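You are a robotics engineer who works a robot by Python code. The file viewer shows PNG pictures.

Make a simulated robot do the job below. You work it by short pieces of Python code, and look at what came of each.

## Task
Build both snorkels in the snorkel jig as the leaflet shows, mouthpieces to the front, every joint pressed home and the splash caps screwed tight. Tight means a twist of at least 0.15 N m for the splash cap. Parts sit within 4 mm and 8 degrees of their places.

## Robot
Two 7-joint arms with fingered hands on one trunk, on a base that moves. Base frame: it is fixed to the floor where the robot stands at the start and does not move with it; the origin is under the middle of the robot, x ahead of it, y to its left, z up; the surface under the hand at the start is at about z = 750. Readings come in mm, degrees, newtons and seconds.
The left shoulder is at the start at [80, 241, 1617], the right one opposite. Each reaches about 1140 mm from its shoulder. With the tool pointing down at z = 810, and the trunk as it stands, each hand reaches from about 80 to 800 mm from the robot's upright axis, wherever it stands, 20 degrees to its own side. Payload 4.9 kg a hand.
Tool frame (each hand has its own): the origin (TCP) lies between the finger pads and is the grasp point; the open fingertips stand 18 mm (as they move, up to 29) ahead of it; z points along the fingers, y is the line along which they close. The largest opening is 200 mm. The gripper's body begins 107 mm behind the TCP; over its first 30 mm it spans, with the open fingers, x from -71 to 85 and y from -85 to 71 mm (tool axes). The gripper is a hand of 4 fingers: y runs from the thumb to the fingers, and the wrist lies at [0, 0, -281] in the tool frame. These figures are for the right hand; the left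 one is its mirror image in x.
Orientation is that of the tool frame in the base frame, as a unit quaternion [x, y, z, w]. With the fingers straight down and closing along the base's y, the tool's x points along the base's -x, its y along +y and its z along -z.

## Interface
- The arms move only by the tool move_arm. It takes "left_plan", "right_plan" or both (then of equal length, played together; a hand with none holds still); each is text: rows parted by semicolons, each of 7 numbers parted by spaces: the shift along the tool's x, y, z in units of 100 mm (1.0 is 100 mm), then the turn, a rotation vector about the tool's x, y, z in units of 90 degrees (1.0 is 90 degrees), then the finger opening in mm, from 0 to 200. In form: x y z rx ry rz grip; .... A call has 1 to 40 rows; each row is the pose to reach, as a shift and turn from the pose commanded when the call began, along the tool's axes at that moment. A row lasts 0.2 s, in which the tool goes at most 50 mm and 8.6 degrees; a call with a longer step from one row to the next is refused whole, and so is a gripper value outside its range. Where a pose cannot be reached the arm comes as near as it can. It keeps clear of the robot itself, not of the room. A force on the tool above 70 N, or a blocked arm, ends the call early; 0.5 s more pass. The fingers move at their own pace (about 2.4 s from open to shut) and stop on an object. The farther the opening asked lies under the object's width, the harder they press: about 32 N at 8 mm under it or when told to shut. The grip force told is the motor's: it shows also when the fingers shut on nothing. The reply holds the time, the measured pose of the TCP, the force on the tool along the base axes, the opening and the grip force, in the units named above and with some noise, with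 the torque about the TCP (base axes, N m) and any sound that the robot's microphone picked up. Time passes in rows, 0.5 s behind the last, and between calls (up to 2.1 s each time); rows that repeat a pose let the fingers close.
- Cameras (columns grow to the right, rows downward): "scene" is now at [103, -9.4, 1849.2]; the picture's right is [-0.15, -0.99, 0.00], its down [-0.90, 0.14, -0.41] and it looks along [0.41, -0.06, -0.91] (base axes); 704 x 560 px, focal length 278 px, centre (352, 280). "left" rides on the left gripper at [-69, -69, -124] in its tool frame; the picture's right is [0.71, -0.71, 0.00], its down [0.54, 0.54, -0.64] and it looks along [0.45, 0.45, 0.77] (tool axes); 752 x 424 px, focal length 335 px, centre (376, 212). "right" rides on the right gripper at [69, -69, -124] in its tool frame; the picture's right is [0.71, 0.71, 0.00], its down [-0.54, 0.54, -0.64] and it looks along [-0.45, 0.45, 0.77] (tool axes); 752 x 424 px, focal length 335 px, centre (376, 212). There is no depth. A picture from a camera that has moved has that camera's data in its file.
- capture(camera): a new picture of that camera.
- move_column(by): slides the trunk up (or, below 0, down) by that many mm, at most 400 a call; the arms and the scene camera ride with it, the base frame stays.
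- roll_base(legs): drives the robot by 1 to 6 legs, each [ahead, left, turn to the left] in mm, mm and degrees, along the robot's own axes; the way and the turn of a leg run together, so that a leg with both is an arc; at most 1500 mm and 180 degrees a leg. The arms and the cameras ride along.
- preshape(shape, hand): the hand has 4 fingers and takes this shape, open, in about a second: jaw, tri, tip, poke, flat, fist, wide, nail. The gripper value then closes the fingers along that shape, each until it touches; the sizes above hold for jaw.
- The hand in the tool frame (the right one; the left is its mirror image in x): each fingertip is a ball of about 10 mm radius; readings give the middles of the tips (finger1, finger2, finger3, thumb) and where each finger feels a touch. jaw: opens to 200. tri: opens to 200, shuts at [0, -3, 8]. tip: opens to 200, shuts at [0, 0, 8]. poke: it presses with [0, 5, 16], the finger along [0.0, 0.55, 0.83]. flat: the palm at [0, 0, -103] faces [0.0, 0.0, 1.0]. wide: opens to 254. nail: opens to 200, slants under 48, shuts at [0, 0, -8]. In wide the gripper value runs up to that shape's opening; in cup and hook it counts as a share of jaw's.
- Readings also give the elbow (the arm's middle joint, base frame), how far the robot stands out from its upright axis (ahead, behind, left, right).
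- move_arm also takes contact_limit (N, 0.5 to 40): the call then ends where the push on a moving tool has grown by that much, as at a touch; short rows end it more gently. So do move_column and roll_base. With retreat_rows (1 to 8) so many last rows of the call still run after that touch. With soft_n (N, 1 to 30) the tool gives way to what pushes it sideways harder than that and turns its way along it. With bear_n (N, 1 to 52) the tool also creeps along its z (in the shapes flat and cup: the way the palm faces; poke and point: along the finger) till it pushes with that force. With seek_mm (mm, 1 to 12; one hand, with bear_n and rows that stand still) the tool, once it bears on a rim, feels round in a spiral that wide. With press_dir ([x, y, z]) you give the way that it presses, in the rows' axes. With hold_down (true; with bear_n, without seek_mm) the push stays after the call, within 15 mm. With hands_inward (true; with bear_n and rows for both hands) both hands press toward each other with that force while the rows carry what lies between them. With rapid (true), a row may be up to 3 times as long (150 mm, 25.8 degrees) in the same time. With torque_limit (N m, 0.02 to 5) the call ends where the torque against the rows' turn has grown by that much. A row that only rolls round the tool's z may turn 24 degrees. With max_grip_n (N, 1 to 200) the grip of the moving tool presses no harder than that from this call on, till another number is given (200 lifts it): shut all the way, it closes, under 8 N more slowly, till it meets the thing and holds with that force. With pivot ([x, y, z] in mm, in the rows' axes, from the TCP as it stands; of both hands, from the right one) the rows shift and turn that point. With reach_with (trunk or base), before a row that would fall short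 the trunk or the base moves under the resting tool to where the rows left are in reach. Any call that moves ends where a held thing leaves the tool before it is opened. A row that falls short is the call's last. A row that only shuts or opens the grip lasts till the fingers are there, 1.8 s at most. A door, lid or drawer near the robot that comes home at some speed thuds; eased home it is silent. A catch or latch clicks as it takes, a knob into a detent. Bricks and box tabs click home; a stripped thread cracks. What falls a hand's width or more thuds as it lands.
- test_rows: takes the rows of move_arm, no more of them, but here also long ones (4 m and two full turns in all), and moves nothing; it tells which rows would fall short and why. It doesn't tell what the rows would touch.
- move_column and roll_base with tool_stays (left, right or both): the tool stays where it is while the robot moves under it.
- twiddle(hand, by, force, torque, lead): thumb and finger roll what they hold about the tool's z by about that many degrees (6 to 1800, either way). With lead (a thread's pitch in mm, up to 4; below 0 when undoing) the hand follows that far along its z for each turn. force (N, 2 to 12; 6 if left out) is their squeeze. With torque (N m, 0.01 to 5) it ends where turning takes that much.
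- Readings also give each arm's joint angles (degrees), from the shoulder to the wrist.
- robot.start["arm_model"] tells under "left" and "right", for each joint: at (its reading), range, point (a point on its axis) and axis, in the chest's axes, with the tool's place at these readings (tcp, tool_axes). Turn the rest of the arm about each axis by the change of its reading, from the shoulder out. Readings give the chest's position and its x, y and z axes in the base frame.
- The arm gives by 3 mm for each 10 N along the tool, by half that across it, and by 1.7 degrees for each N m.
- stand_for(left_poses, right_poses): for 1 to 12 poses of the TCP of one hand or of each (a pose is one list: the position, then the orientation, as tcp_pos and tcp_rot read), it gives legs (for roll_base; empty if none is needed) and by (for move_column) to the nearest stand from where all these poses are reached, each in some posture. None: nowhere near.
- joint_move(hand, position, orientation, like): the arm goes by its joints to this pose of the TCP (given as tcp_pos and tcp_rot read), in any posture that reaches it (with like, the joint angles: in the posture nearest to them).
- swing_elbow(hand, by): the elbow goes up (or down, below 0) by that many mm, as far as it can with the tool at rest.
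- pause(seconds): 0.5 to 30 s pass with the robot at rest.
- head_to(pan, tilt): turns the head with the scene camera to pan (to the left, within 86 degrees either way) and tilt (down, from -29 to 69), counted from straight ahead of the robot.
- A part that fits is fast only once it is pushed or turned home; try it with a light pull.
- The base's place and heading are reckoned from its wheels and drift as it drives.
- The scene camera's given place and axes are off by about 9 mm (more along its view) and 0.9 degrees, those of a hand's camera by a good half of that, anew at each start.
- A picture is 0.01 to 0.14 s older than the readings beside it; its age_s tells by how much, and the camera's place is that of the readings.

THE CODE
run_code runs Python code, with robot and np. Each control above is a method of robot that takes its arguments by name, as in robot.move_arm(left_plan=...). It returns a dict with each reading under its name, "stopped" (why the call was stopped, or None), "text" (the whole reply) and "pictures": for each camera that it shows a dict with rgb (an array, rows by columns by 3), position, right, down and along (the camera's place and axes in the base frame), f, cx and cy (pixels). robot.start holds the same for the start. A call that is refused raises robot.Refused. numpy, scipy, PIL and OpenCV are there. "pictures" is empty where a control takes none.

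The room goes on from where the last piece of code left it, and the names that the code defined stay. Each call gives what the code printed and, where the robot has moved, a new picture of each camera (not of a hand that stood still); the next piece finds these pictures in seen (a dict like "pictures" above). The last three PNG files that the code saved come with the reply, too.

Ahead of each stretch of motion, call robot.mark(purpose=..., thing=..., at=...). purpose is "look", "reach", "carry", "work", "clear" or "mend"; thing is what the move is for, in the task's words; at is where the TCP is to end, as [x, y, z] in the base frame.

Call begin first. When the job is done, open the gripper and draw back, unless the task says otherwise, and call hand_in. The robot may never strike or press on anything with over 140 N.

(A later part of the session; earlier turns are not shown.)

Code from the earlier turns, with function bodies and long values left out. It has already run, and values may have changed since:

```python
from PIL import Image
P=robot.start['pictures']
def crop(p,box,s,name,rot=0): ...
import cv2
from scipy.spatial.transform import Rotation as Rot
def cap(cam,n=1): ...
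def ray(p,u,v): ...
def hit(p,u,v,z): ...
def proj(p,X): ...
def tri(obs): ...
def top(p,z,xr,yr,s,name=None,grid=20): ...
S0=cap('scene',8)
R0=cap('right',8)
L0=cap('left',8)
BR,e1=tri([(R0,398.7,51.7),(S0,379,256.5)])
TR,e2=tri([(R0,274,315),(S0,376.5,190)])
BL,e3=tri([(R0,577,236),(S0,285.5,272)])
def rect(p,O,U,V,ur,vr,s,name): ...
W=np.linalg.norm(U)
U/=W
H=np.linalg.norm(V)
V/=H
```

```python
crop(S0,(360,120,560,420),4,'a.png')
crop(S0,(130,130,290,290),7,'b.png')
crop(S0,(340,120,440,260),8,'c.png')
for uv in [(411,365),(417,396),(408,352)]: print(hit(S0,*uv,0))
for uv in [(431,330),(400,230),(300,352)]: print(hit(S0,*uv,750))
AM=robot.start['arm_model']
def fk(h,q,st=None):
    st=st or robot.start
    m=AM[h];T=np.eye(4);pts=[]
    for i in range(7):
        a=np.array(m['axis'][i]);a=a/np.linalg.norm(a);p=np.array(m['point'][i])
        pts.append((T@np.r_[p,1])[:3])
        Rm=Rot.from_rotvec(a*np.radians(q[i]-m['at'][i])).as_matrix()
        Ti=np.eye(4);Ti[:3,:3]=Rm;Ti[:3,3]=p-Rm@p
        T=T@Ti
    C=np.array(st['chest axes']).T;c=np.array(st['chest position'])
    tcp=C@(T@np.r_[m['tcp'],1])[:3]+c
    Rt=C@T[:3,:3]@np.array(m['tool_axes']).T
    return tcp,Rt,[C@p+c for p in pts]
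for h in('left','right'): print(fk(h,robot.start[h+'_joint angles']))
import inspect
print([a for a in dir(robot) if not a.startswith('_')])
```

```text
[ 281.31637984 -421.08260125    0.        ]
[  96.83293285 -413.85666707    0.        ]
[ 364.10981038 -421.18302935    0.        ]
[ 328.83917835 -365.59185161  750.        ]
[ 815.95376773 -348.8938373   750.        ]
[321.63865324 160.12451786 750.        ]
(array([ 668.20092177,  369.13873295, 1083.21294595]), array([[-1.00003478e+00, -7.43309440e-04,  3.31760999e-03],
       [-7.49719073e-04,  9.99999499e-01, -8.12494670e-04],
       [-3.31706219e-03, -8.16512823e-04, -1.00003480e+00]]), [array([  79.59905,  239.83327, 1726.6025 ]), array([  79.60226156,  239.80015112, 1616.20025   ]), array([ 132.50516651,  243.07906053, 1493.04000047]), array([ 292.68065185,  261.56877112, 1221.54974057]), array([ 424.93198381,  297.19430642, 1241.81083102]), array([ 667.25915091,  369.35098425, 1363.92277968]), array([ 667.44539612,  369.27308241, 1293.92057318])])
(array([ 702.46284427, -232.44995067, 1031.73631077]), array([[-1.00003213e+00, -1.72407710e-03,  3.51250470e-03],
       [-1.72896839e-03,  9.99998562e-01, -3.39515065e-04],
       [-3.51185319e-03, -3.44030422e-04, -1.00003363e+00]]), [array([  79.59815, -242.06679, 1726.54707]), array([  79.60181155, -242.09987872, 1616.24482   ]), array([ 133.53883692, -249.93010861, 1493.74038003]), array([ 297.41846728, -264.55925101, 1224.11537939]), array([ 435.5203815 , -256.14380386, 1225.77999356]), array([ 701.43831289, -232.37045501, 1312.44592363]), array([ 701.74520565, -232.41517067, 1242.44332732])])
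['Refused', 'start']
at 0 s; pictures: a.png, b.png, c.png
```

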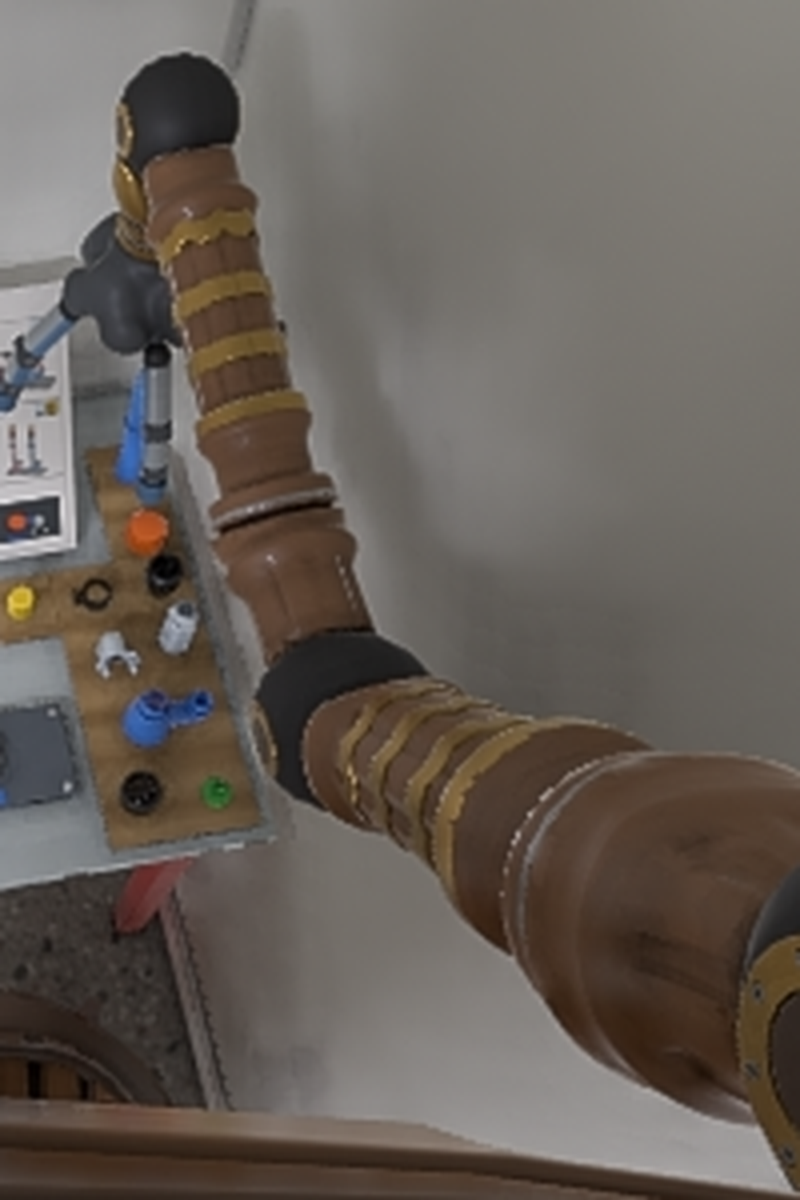

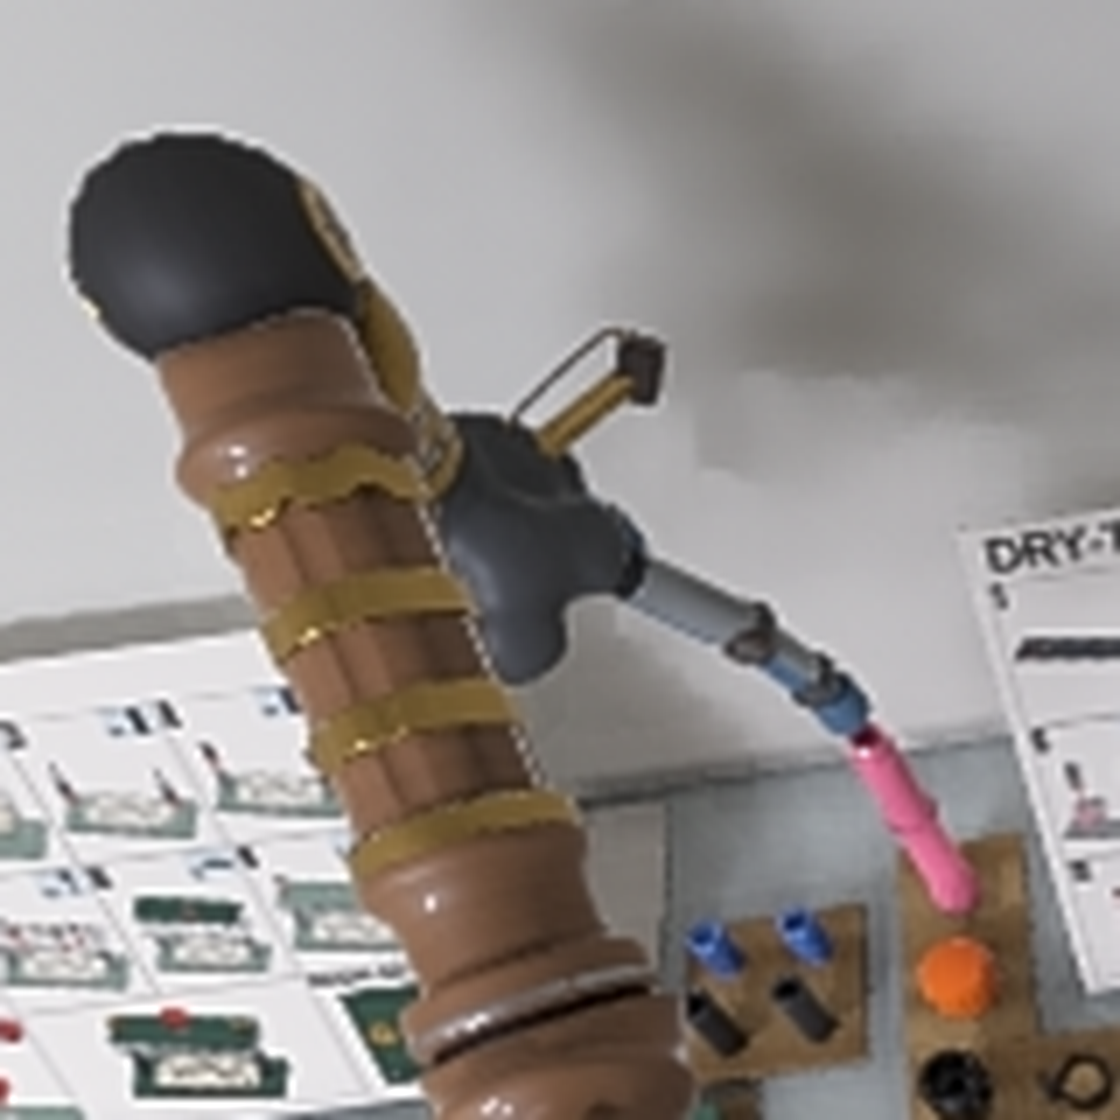

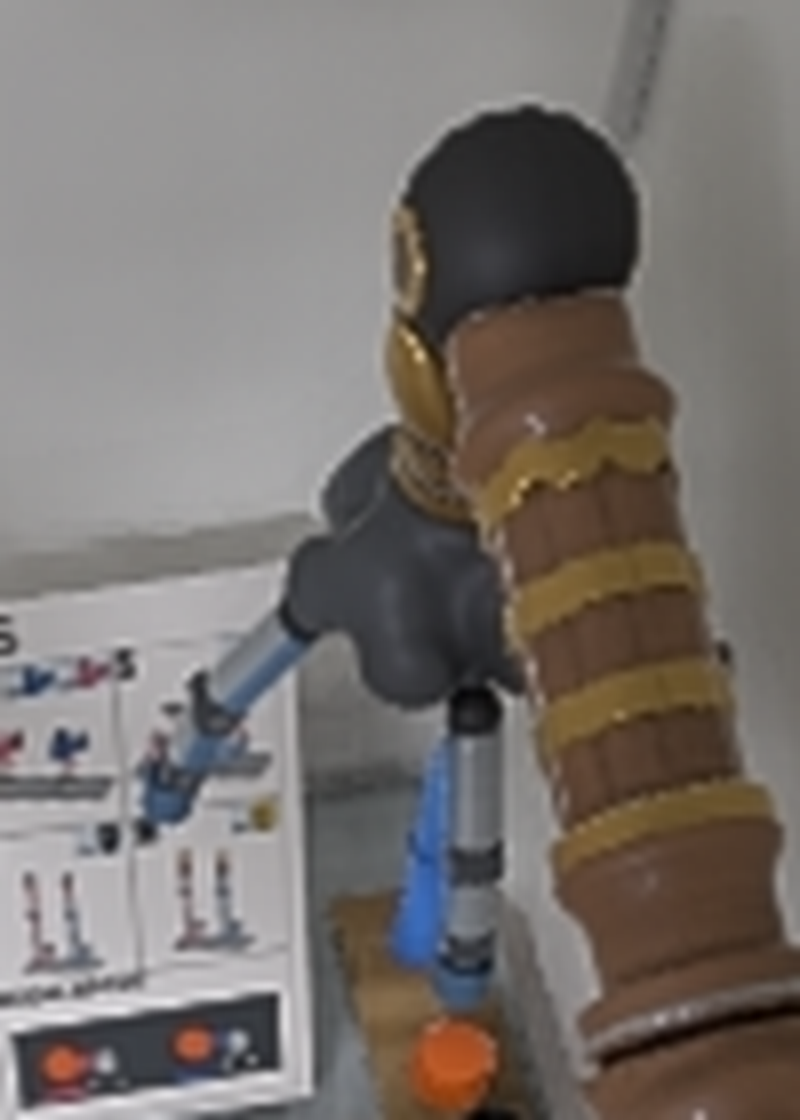

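```python
from scipy.interpolate import PchipInterpolator
from scipy.spatial.transform import Slerp
ST=dict(robot.start)
LOG=[]
RD=np.diag([-1.,1,-1])
def RY(psi): return Rot.from_euler('z',psi,degrees=True).as_matrix()@RD
def pose(h,st=None):
    st=st or ST
    return np.array(st[h+'_tcp_pos'],float),Rot.from_quat(st[h+'_tcp_rot']).as_matrix()
def yawtilt(Rm):
    e=Rot.from_matrix(Rm@RD.T).as_euler('xyz',degrees=True);return np.round(e,2)
GR={'left':200.,'right':200.}
CMD={h:pose(h) for h in GR}
def upd(r):
    for k,v in r.items():
        if k!='pictures': ST[k]=v
    LOG.append({k:v for k,v in r.items() if k!='pictures'})
    return r
def show(r,hs=('left','right'),full=False):
    print('t',r.get('t'),'stopped:',r.get('stopped'))
    for h in hs:
        if h+'_tcp_pos' not in r: continue
        p,Rm=pose(h,r)
        print(h,'pos',p,'rpy',yawtilt(Rm),'F',r.get(h+'_force'),'T',r.get(h+'_ft_torque'),'w',r.get(h+'_gripper_width'),'g',r.get(h+'_grasp_force'))
        print('   tips',r.get(h+'_fingertips'),'elbow',r.get(h+'_elbow'),'q',r.get(h+'_joint angles'))
    known=set(robot.start.keys())
    for k,v in r.items():
        if k not in known: print('  *',k,v)
    if full: print(r['text'])
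def fmt(h,poses,base=None):
    p0,R0_=base or CMD[h]
    out=[]
    for p,Rm,g in poses:
        d=R0_.T@(np.asarray(p)-p0)/100; w=Rot.from_matrix(R0_.T@Rm).as_rotvec(degrees=True)/90
        out.append(' '.join('%.4f'%x for x in np.r_[d,w])+' %.1f'%g)
    return '; '.join(out)
def path(h,wps,n=None,v=40,w=7.8,grip=None,gspan=(0,0.7)):
    # wps: list of (pos, psi); smooth curve from the commanded pose
    p0,R0_=CMD[h]; e0=yawtilt(R0_)
    Pn=np.array([np.r_[p0,e0]]+[np.r_[p,(0,0,a) if np.isscalar(a) else a] for p,a in wps],float)
    Pn[:,5]=np.degrees(np.unwrap(np.radians(Pn[:,5])))
    dd=np.maximum(np.linalg.norm(np.diff(Pn[:,:3],axis=0),axis=1)/v,np.linalg.norm(np.diff(Pn[:,3:],axis=0),axis=1)/w)+1e-3
    s=np.r_[0,np.cumsum(dd)]
    f=PchipInterpolator(s,Pn,axis=0)
    ss=np.linspace(0,s[-1],600);Q=f(ss)
    dl=np.maximum(np.linalg.norm(np.diff(Q[:,:3],axis=0),axis=1)/v,np.linalg.norm(np.diff(Q[:,3:],axis=0),axis=1)/w)+1e-9
    L=np.r_[0,np.cumsum(dl)]
    nmin=max(1,int(np.ceil(L[-1]+(1.5 if L[-1]>1 else 0))))
    if n=='?': return nmin
    n=n or nmin
    wt=np.ones(n)
    if n>=4: wt[0]=0.55;wt[-1]=0.35;wt[-2]=0.75
    elif n>=2: wt[-1]=0.6
    t=np.cumsum(wt)/wt.sum()
    Qr=f(np.interp(t*L[-1],L,ss))
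    g0=GR[h];g1=g0 if grip is None else grip
    out=[]
    for i,q in enumerate(Qr):
        g=g1 if t[i]>=gspan[0] else g0
        out.append((q[:3],Rot.from_euler('xyz',q[3:],degrees=True).as_matrix()@RD,g))
    return out
def run(plans,quiet=False,**kw):
    args={h+'_plan':fmt(h,ps) for h,ps in plans.items()}
    r=upd(robot.move_arm(**args,**kw))
    for h,ps in plans.items():
        GR[h]=ps[-1][2]
        if r['stopped'] or any(k in kw for k in('bear_n','soft_n')): CMD[h]=pose(h)
        else:
            CMD[h]=(np.array(ps[-1][0],float),ps[-1][1])
            if not quiet: print(h,'err',np.round(pose(h)[0]-CMD[h][0],1))
    if not quiet: show(r,tuple(plans))
    return r
def go(left=None,right=None,lg=None,rg=None,v=40,gspan=(0,1),**kw):
    W={h:(w,g) for h,w,g in(('left',left,lg),('right',right,rg)) if w is not None}
    n=max(path(h,w,'?',v=v) for h,(w,g) in W.items())
    return run({h:path(h,w,n,v=v,grip=g,gspan=gspan) for h,(w,g) in W.items()},**kw)
def test(h,wps):
    return robot.test_rows(**{h+'_plan':fmt(h,path(h,wps))})['text']
PICS=[]
def snap(cam,n=4,tag=''):
    rs=[robot.capture(camera=cam) for i in range(n)]
    ps=[r['pictures'][cam] for r in rs]
    p=dict(ps[-1]); p['rgb']=np.clip(np.mean([q['rgb'].astype(np.float32) for q in ps],0)+0.5,0,255).astype(np.uint8)
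    for k in ('position','right','down','along'): p[k]=np.mean([q[k] for q in ps],0)
    p['cam']=cam;p['tag']=tag;p['st']=dict(ST);PICS.append(p);print('pic',len(PICS)-1,cam,tag)
    return p
print(robot.capture(camera='left')['text'])
for p,c in((S0,'scene'),(L0,'left'),(R0,'right')):
    p['cam']=c;p['tag']='start';p['st']=dict(ST);PICS.append(p)
print(test('left',[((500,270,1000),-135),((368,208,800),-135)]))
print(test('right',[((540,-220,990),-45),((395,-230,800),-45)]))
robot.mark(purpose='reach',thing='purge caps',at=[500,270,1000])
r=go(left=[((500,270,1000),-135)],right=[((540,-220,990),-45)],lg=90,rg=90)
print(r['text'])
L1=snap('left');R1=snap('right');S1=snap('scene')
```

```text
taken
every row is in reach
left fingertips at the last pose, as now bent (base frame): [[289.0, 130.0, 791.0], [445.0, 130.0, 792.0], [445.0, 286.0, 792.0], [289.0, 286.0, 792.0]]
every row is in reach
right fingertips at the last pose, as now bent (base frame): [[318.0, -155.0, 793.0], [472.0, -154.0, 794.0], [472.0, -309.0, 794.0], [317.0, -310.0, 794.0]]
left err [-0.6 -1.4 -0.2]
right err [-0.2 -2.   2.4]
t 4.9 stopped: None
left pos [499.4 268.6 999.8] rpy [ 3.0000e-01  1.2000e-01 -1.3508e+02] F [-0.3, -0.3, 0.8] T [-0.01, 0.03, -0.01] w 88.5 g 0.1
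   tips [[-53.9, -0.3, 8.3], [-0.5, 53.7, 7.8], [54.2, -1.2, 7.9], [0.7, -54.1, 7.8]] elbow [93.5, 248.5, 1168.9] q [-11.0, -3.5, 14.4, 115.0, 1.1, -111.3, -48.0]
right pos [ 539.8 -222.   992.4] rpy [ -0.15   0.06 -44.67] F [0.5, -0.2, 0.1] T [0.02, 0.0, -0.02] w 89.8 g 0.0
   tips [[54.2, -0.2, 7.9], [-0.1, 53.7, 8.2], [-54.3, 0.3, 7.4], [0.0, -55.1, 8.1]] elbow [137.3, -240.0, 1168.5] q [5.6, 1.8, -8.1, 108.4, 0.3, -110.2, -42.7]
  * left joints allow a turn about the tool's z of [120.0, -220.0]
  * right joints allow a turn about the tool's z of [210.0, -130.0]
t: 4.9
left_tcp_pos: [499.4, 268.6, 999.8]
left_tcp_rot: [0.924, 0.382, 0.002, 0.002]
left_force: [-0.3, -0.3, 0.8]
left_ft_torque: [-0.01, 0.03, -0.01]
left_gripper_width: 88.5
left_grasp_force: 0.1
left_shape: jaw
left_fingertips: [[-53.9, -0.3, 8.3], [-0.5, 53.7, 7.8], [54.2, -1.2, 7.9], [0.7, -54.1, 7.8]]
left_joint angles: [-11.0, -3.5, 14.4, 115.0, 1.1, -111.3, -48.0]
left_elbow: [93.5, 248.5, 1168.9]
right_tcp_pos: [539.8, -222.0, 992.4]
right_tcp_rot: [0.38, 0.925, -0.001, -0.001]
right_force: [0.5, -0.2, 0.1]
right_ft_torque: [0.02, 0.0, -0.02]
right_gripper_width: 89.8
right_grasp_force: 0.0
right_shape: jaw
right_fingertips: [[54.2, -0.2, 7.9], [-0.1, 53.7, 8.2], [-54.3, 0.3, 7.4], [0.0, -55.1, 8.1]]
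right_joint angles: [5.6, 1.8, -8.1, 108.4, 0.3, -110.2, -42.7]
right_elbow: [137.3, -240.0, 1168.5]
left joints allow a turn about the tool's z of: [120.0, -220.0]
right joints allow a turn about the tool's z of: [210.0, -130.0]
trunk travel left (down, up): [-634.0, 206.0]
robot x, y, heading: [-6.0, 2.3, 0.2]
stands out: [618.0, 300.0, 350.0, 326.0]
chest position: [4.9, -0.3, 1617.5]
chest axes: [[1.0, 0.0, -0.0026], [0.0, 1.0, -0.0001], [0.0026, 0.0001, 1.0]]
head pan, tilt: [-8.7, 65.4]
pic 3 left 
pic 4 right 
pic 5 scene
at 5 s; pictures: scene, right, left
```

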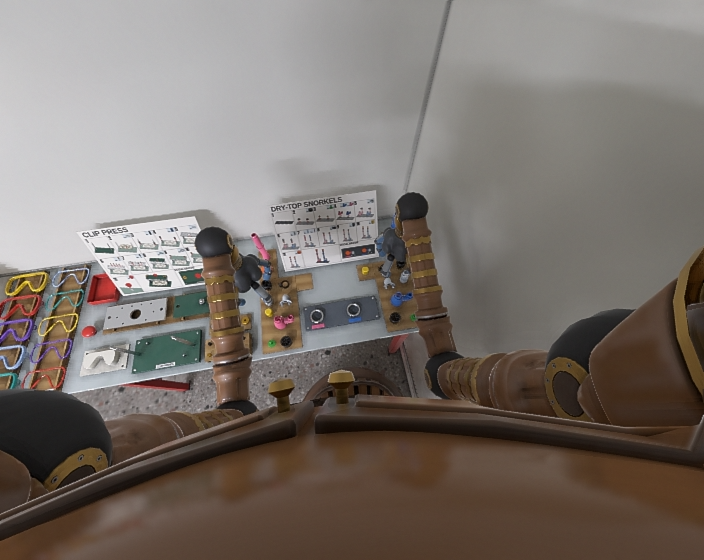

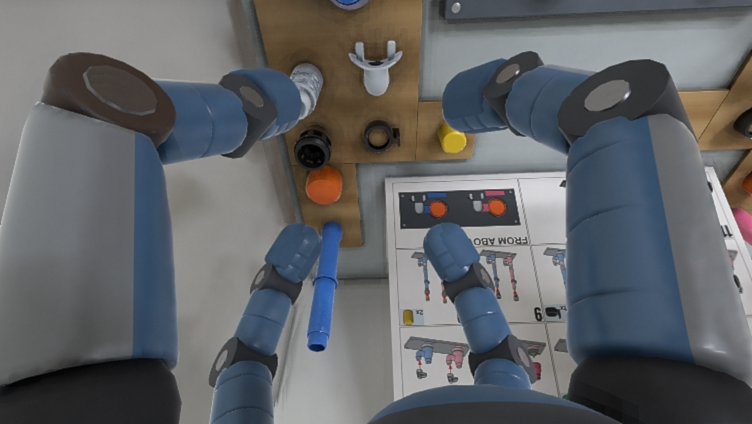

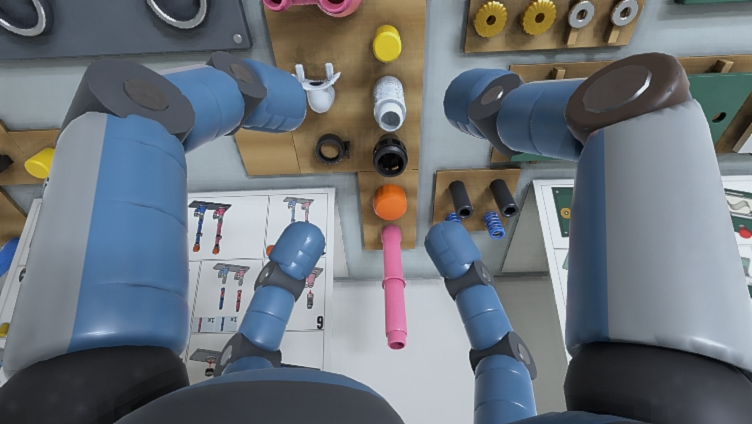

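```python
crop(R1,(250,0,490,260),5,'a.png',180)
crop(L1,(250,0,490,260),5,'b.png',180)
crop(R1,(380,170,580,400),6,'c.png',180)
for p in (R1,L1): print({k:np.round(p[k],4) for k in('position','right','down','along')})
```

```text
{'position': array([ 442.2, -222.6, 1116.7]), 'right': array([-0.0054,  1.    ,  0.0014]), 'down': array([0.7676, 0.0033, 0.6409]), 'along': array([ 0.6409,  0.0045, -0.7676])}
{'position': array([ 399.2,  268.3, 1122.9]), 'right': array([-0.0014,  1.    , -0.0027]), 'down': array([0.7632, 0.0028, 0.6462]), 'along': array([ 0.6462, -0.0011, -0.7631])}
at 5 s; pictures: a.png, b.png, c.png
```

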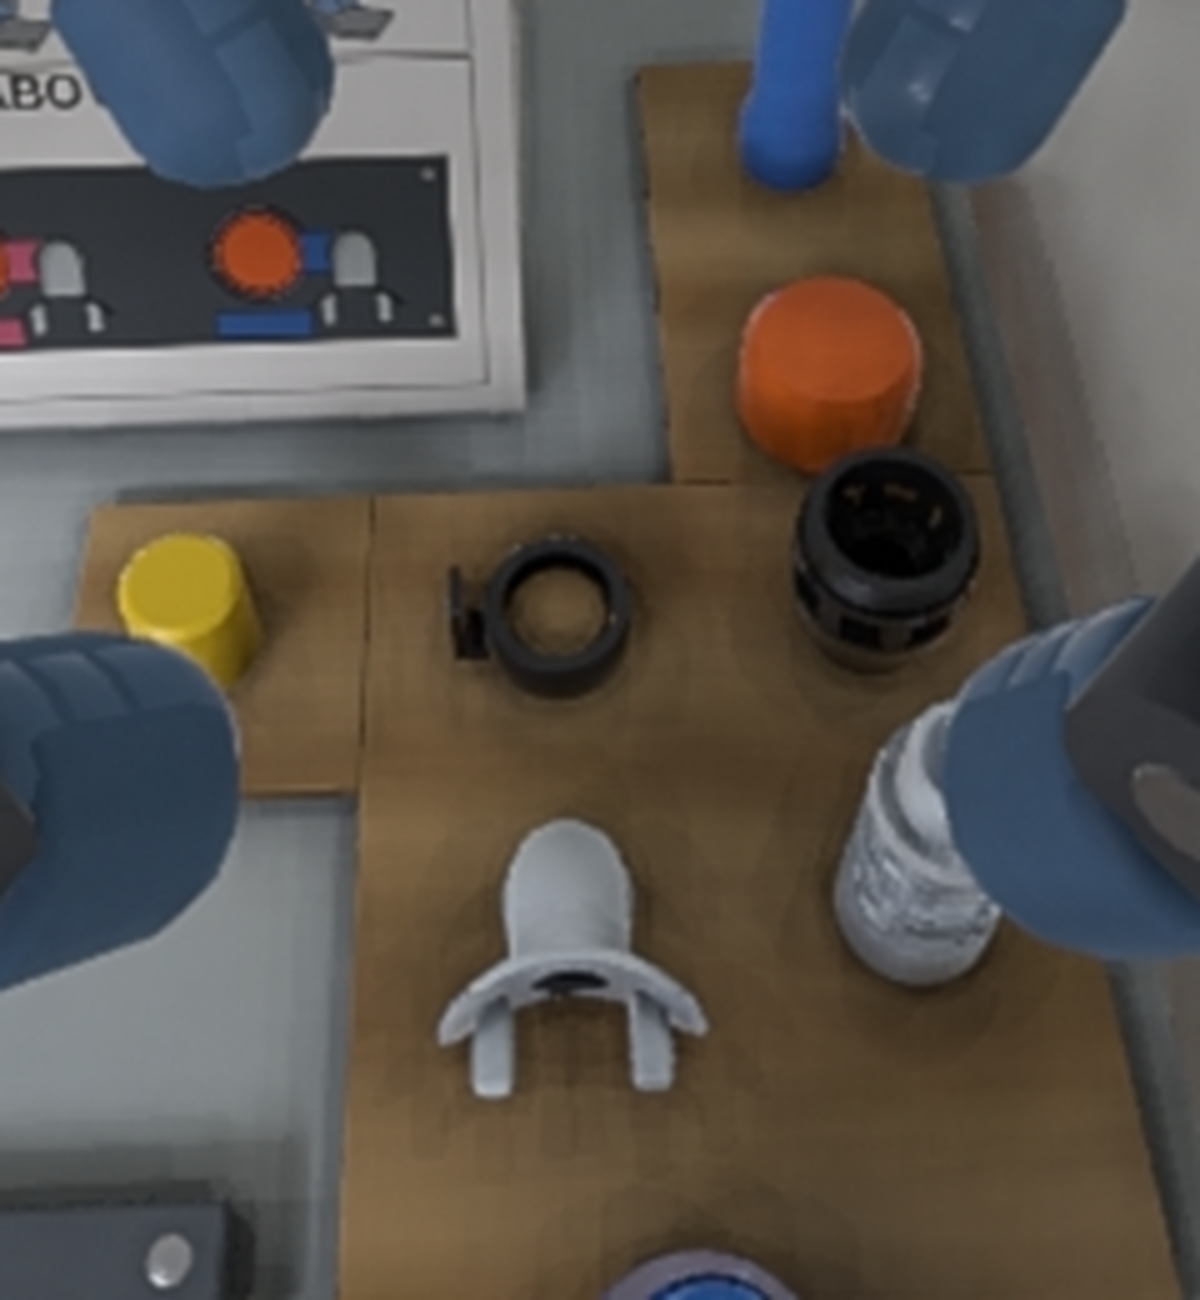

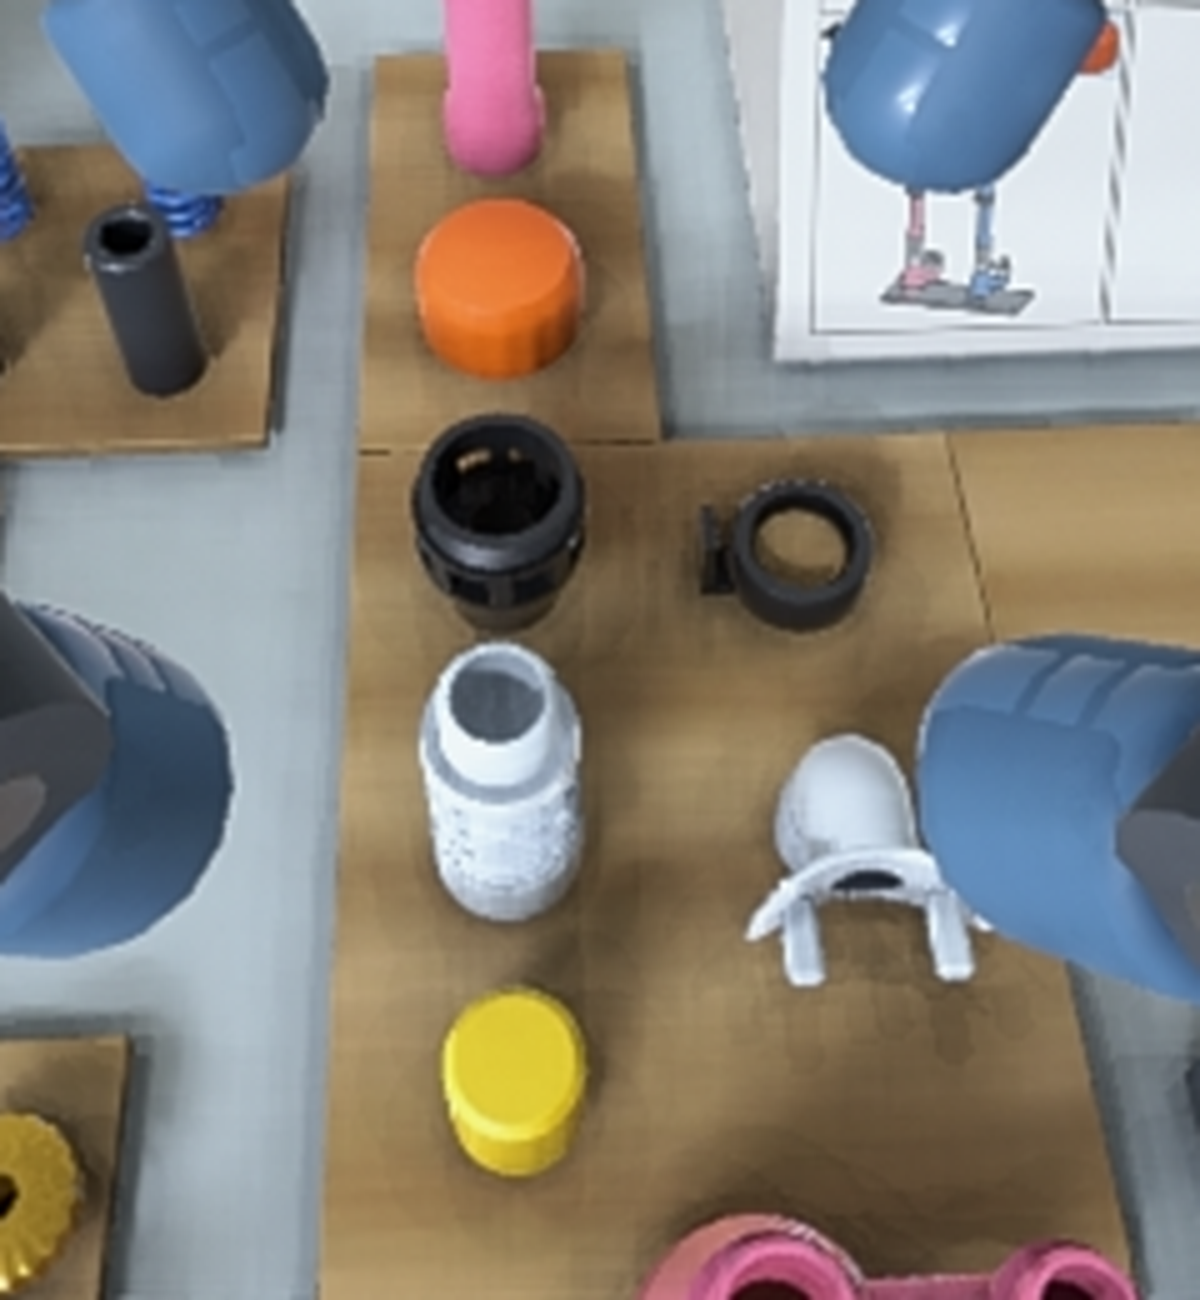

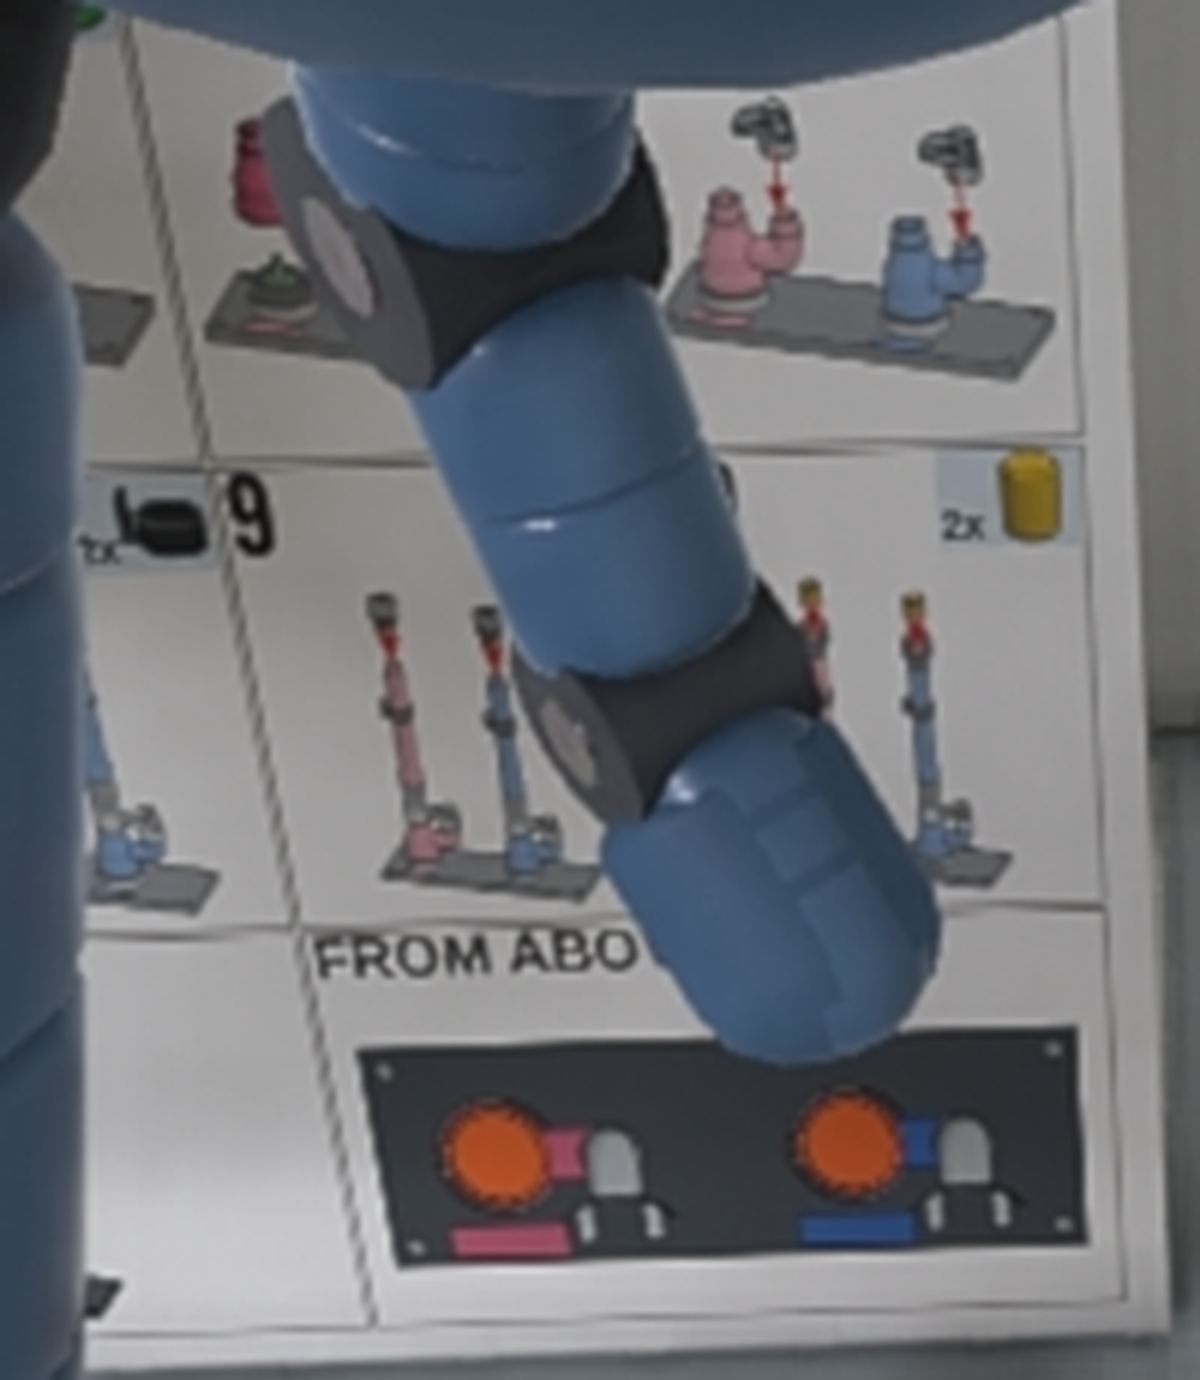

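```python
for cam in ('left','right'):
    rs=[robot.capture(camera=cam) for i in range(6)]
    print(rs[0].keys())
    for r_ in rs:
        p=r_['pictures'][cam];print(cam,p['position'],p['along'],p['right'])
for cam in ('left','right'): print(seen[cam]['position'],seen[cam]['along'])
```

```text
dict_keys(['stopped', 'text', 'taken', 'pictures'])
left [ 399.2  268.3 1122.9] [ 0.6462 -0.0011 -0.7631] [-0.0014  1.     -0.0027]
left [ 399.2  268.3 1122.9] [ 0.6462 -0.0011 -0.7631] [-0.0014  1.     -0.0027]
left [ 399.2  268.3 1122.9] [ 0.6462 -0.0011 -0.7631] [-0.0014  1.     -0.0027]
left [ 399.2  268.3 1122.9] [ 0.6462 -0.0011 -0.7631] [-0.0014  1.     -0.0027]
left [ 399.2  268.3 1122.9] [ 0.6462 -0.0011 -0.7631] [-0.0014  1.     -0.0027]
left [ 399.2  268.3 1122.9] [ 0.6462 -0.0011 -0.7631] [-0.0014  1.     -0.0027]
dict_keys(['stopped', 'text', 'taken', 'pictures'])
right [ 442.2 -222.6 1116.7] [ 0.6409  0.0045 -0.7676] [-0.0054  1.      0.0014]
right [ 442.2 -222.6 1116.7] [ 0.6409  0.0045 -0.7676] [-0.0054  1.      0.0014]
right [ 442.2 -222.6 1116.7] [ 0.6409  0.0045 -0.7676] [-0.0054  1.      0.0014]
right [ 442.2 -222.6 1116.7] [ 0.6409  0.0045 -0.7676] [-0.0054  1.      0.0014]
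right [ 442.2 -222.6 1116.7] [ 0.6409  0.0045 -0.7676] [-0.0054  1.      0.0014]
right [ 442.2 -222.6 1116.7] [ 0.6409  0.0045 -0.7676] [-0.0054  1.      0.0014]
[ 399.2  268.3 1122.9] [ 0.6462 -0.0011 -0.7631]
[ 442.2 -222.6 1116.7] [ 0.6409  0.0045 -0.7676]
at 5 s; pictures: none, as the robot has not moved
```

```python
robot.mark(purpose='reach',thing='purge caps',at=[368,205,900])
r=go(left=[((368,205,900),-135)],right=[((392,-228,900),-45)],lg=75,rg=75)
L2=snap('left');R2=snap('right');S2=snap('scene')
def camintool(p,st=None):
    t,Rm=pose(p['cam'],st or p['st'])
    return np.round(Rm.T@(p['position']-t),2),np.round(Rm.T@p['along'],4),np.round(Rm.T@p['right'],4)
for p in PICS:
    if p['cam']!='scene': print(p['cam'],camintool(p))
```

```text
left err [-2.8 -1.4 -1. ]
right err [ 1.2 -3.4  1.6]
t 6.6 stopped: None
left pos [365.2 203.6 899. ] rpy [ 1.5000e-01  6.0000e-02 -1.3508e+02] F [-0.3, 0.2, 0.6] T [0.03, -0.01, 0.01] w 74.8 g 0.0
   tips [[-47.1, 0.0, 8.6], [0.5, 46.7, 8.5], [47.3, -0.3, 7.7], [-0.3, -47.0, 7.9]] elbow [-43.9, 281.1, 1187.1] q [-16.3, -22.1, 6.0, 116.7, 2.2, -94.6, -34.1]
right pos [ 393.2 -231.4  901.6] rpy [ -0.15   0.06 -44.67] F [0.2, -0.2, 0.0] T [0.0, -0.03, 0.0] w 74.9 g 0.0
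   tips [[47.7, 0.0, 8.3], [-0.2, 47.3, 8.4], [-47.4, -0.3, 7.5], [-0.3, -47.6, 8.8]] elbow [-21.4, -227.3, 1180.5] q [6.0, -18.6, -5.6, 114.5, -1.7, -96.1, -46.2]
  * left joints allow a turn about the tool's z of [190.0, -120.0]
  * right joints allow a turn about the tool's z of [50.0, -140.0]
pic 6 left 
pic 7 right 
pic 8 scene 
left (array([ -68.96,  -69.54, -122.2 ]), array([0.4533, 0.4558, 0.766 ]), array([ 0.7073, -0.707 ,  0.0022]))
right (array([  68.51,  -71.04, -124.66]), array([-0.4546,  0.455 ,  0.7657]), array([0.7088, 0.7055, 0.0016]))
left (array([ -70.89,  -69.9 , -123.62]), array([0.4551, 0.4531, 0.7665]), array([ 7.052e-01, -7.091e-01,  5.000e-04]))
right (array([  69.13,  -69.36, -124.04]), array([-0.4535,  0.4557,  0.7659]), array([ 0.7068,  0.7074, -0.0025]))
left (array([ -67.42,  -68.18, -122.75]), array([0.4568, 0.4523, 0.7661]), array([ 0.7055, -0.7087, -0.0022]))
right (array([  68.77,  -69.29, -122.84]), array([-0.4544,  0.4559,  0.7653]), array([ 0.706 ,  0.7082, -0.0026]))
at 7 s; pictures: scene, right, left
```

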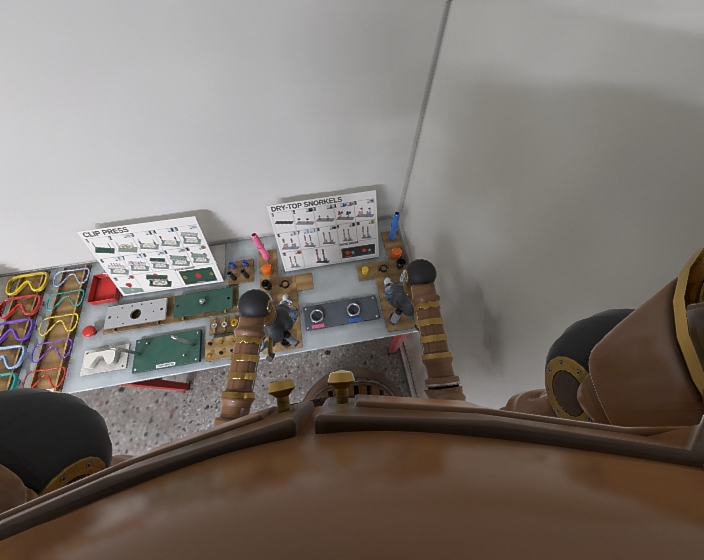

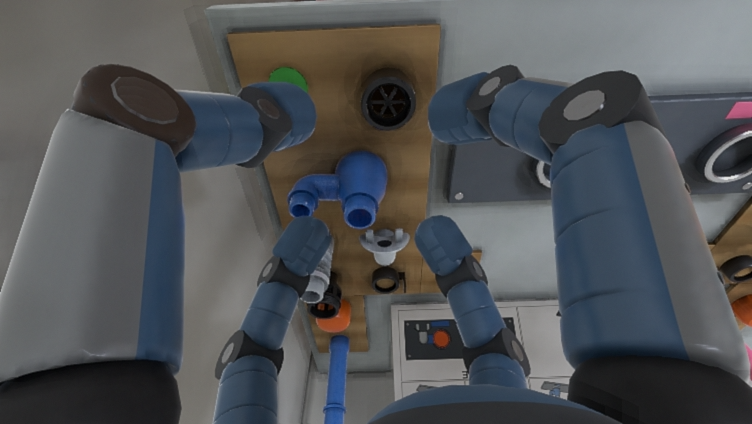

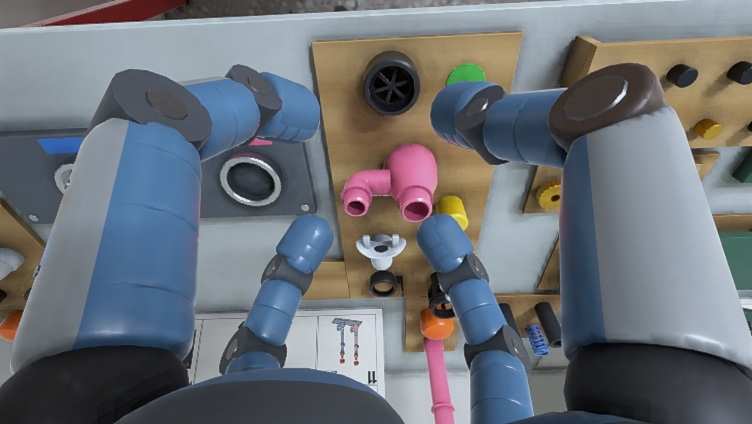

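```python
s4,c4=np.sin(np.radians(40)),np.cos(np.radians(40));q2=np.sqrt(.5)
CN={}
for h,sx in(('right',1),('left',-1)):
    al=np.array([-sx*s4*q2,s4*q2,c4]);ri=np.array([q2,sx*q2,0]);dn=np.cross(al,ri)
    CN[h]=(np.array([69.*sx,-69,-124]),np.stack([ri,dn,al],1))
def toolfromcam(p):
    t,C=CN[p['cam']]
    M=np.stack([p['right'],p['down'],p['along']],1);u_,_,v_=np.linalg.svd(M);M=u_@v_
    Rm=M@C.T
    return p['position']-Rm@t,Rm
for p in PICS:
    if p['cam']!='scene':
        t,Rm=toolfromcam(p);t2,R2_=pose(p['cam'],p['st']);f=fk(p['cam'],p['st'][p['cam']+'_joint angles'],p['st'])
        print(p['cam'],np.round(t,1),yawtilt(Rm),t2,yawtilt(R2_),np.round(f[0],1),yawtilt(f[1]),p['st']['chest position'])
    else: print(p['position'],p['along'])
crop(R2,(250,40,470,310),5,'a.png',180)
crop(L2,(300,30,520,300),5,'b.png',180)
crop(L2,(190,110,330,230),8,'c.png',180)
```

```text
[ 103.    -9.4 1849.2] [ 0.4072 -0.0633 -0.9112]
left [ 674.3  370.2 1079. ] [-0.02  0.03 -0.01] [ 674.1  370.5 1080.8] [-0.11  0.11 -0.  ] [ 668.2  369.1 1083.2] [-0.05 -0.19  0.04] [6.8, -0.7, 1616.1]
right [ 706.9 -232.6 1027.9] [-0.04  0.03  0.02] [ 706.4 -230.6 1027.2] [-0.    0.11 -0.11] [ 702.5 -232.4 1031.7] [-0.02 -0.2   0.1 ] [6.8, -0.7, 1616.1]
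left [497.3 268.1 999.3] [ 2.9000e-01  7.0000e-02 -1.3492e+02] [499.4 268.6 999.8] [ 3.0000e-01  1.2000e-01 -1.3508e+02] [ 493.2  269.  1002.7] [   0.38    0.2  -135.03] [4.9, -0.3, 1617.5]
right [ 539.5 -221.9  992.5] [-4.000e-02  1.500e-01 -4.469e+01] [ 539.8 -222.   992.4] [ -0.15   0.06 -44.67] [ 535.5 -223.   995.8] [ 9.00e-02 -4.00e-02 -4.47e+01] [4.9, -0.3, 1617.5]
[  99.6   -9.7 1849.3] [ 0.4088 -0.0631 -0.9104]
left [366.9 204.6 897.8] [ 6.0000e-02  1.5000e-01 -1.3495e+02] [365.2 203.6 899. ] [ 1.5000e-01  6.0000e-02 -1.3508e+02] [360.6 204.4 899.5] [   0.18    0.24 -135.02] [1.0, -0.0, 1616.0]
right [ 393.3 -231.6  900.6] [  0.     0.12 -44.75] [ 393.2 -231.4  901.6] [ -0.15   0.06 -44.67] [ 387.9 -231.   901.6] [ 1.300e-01  2.000e-02 -4.467e+01] [1.0, -0.0, 1616.0]
[  96.9   -9.8 1849.7] [ 0.4102 -0.0631 -0.9098]
at 7 s; pictures: a.png, b.png, c.png
```

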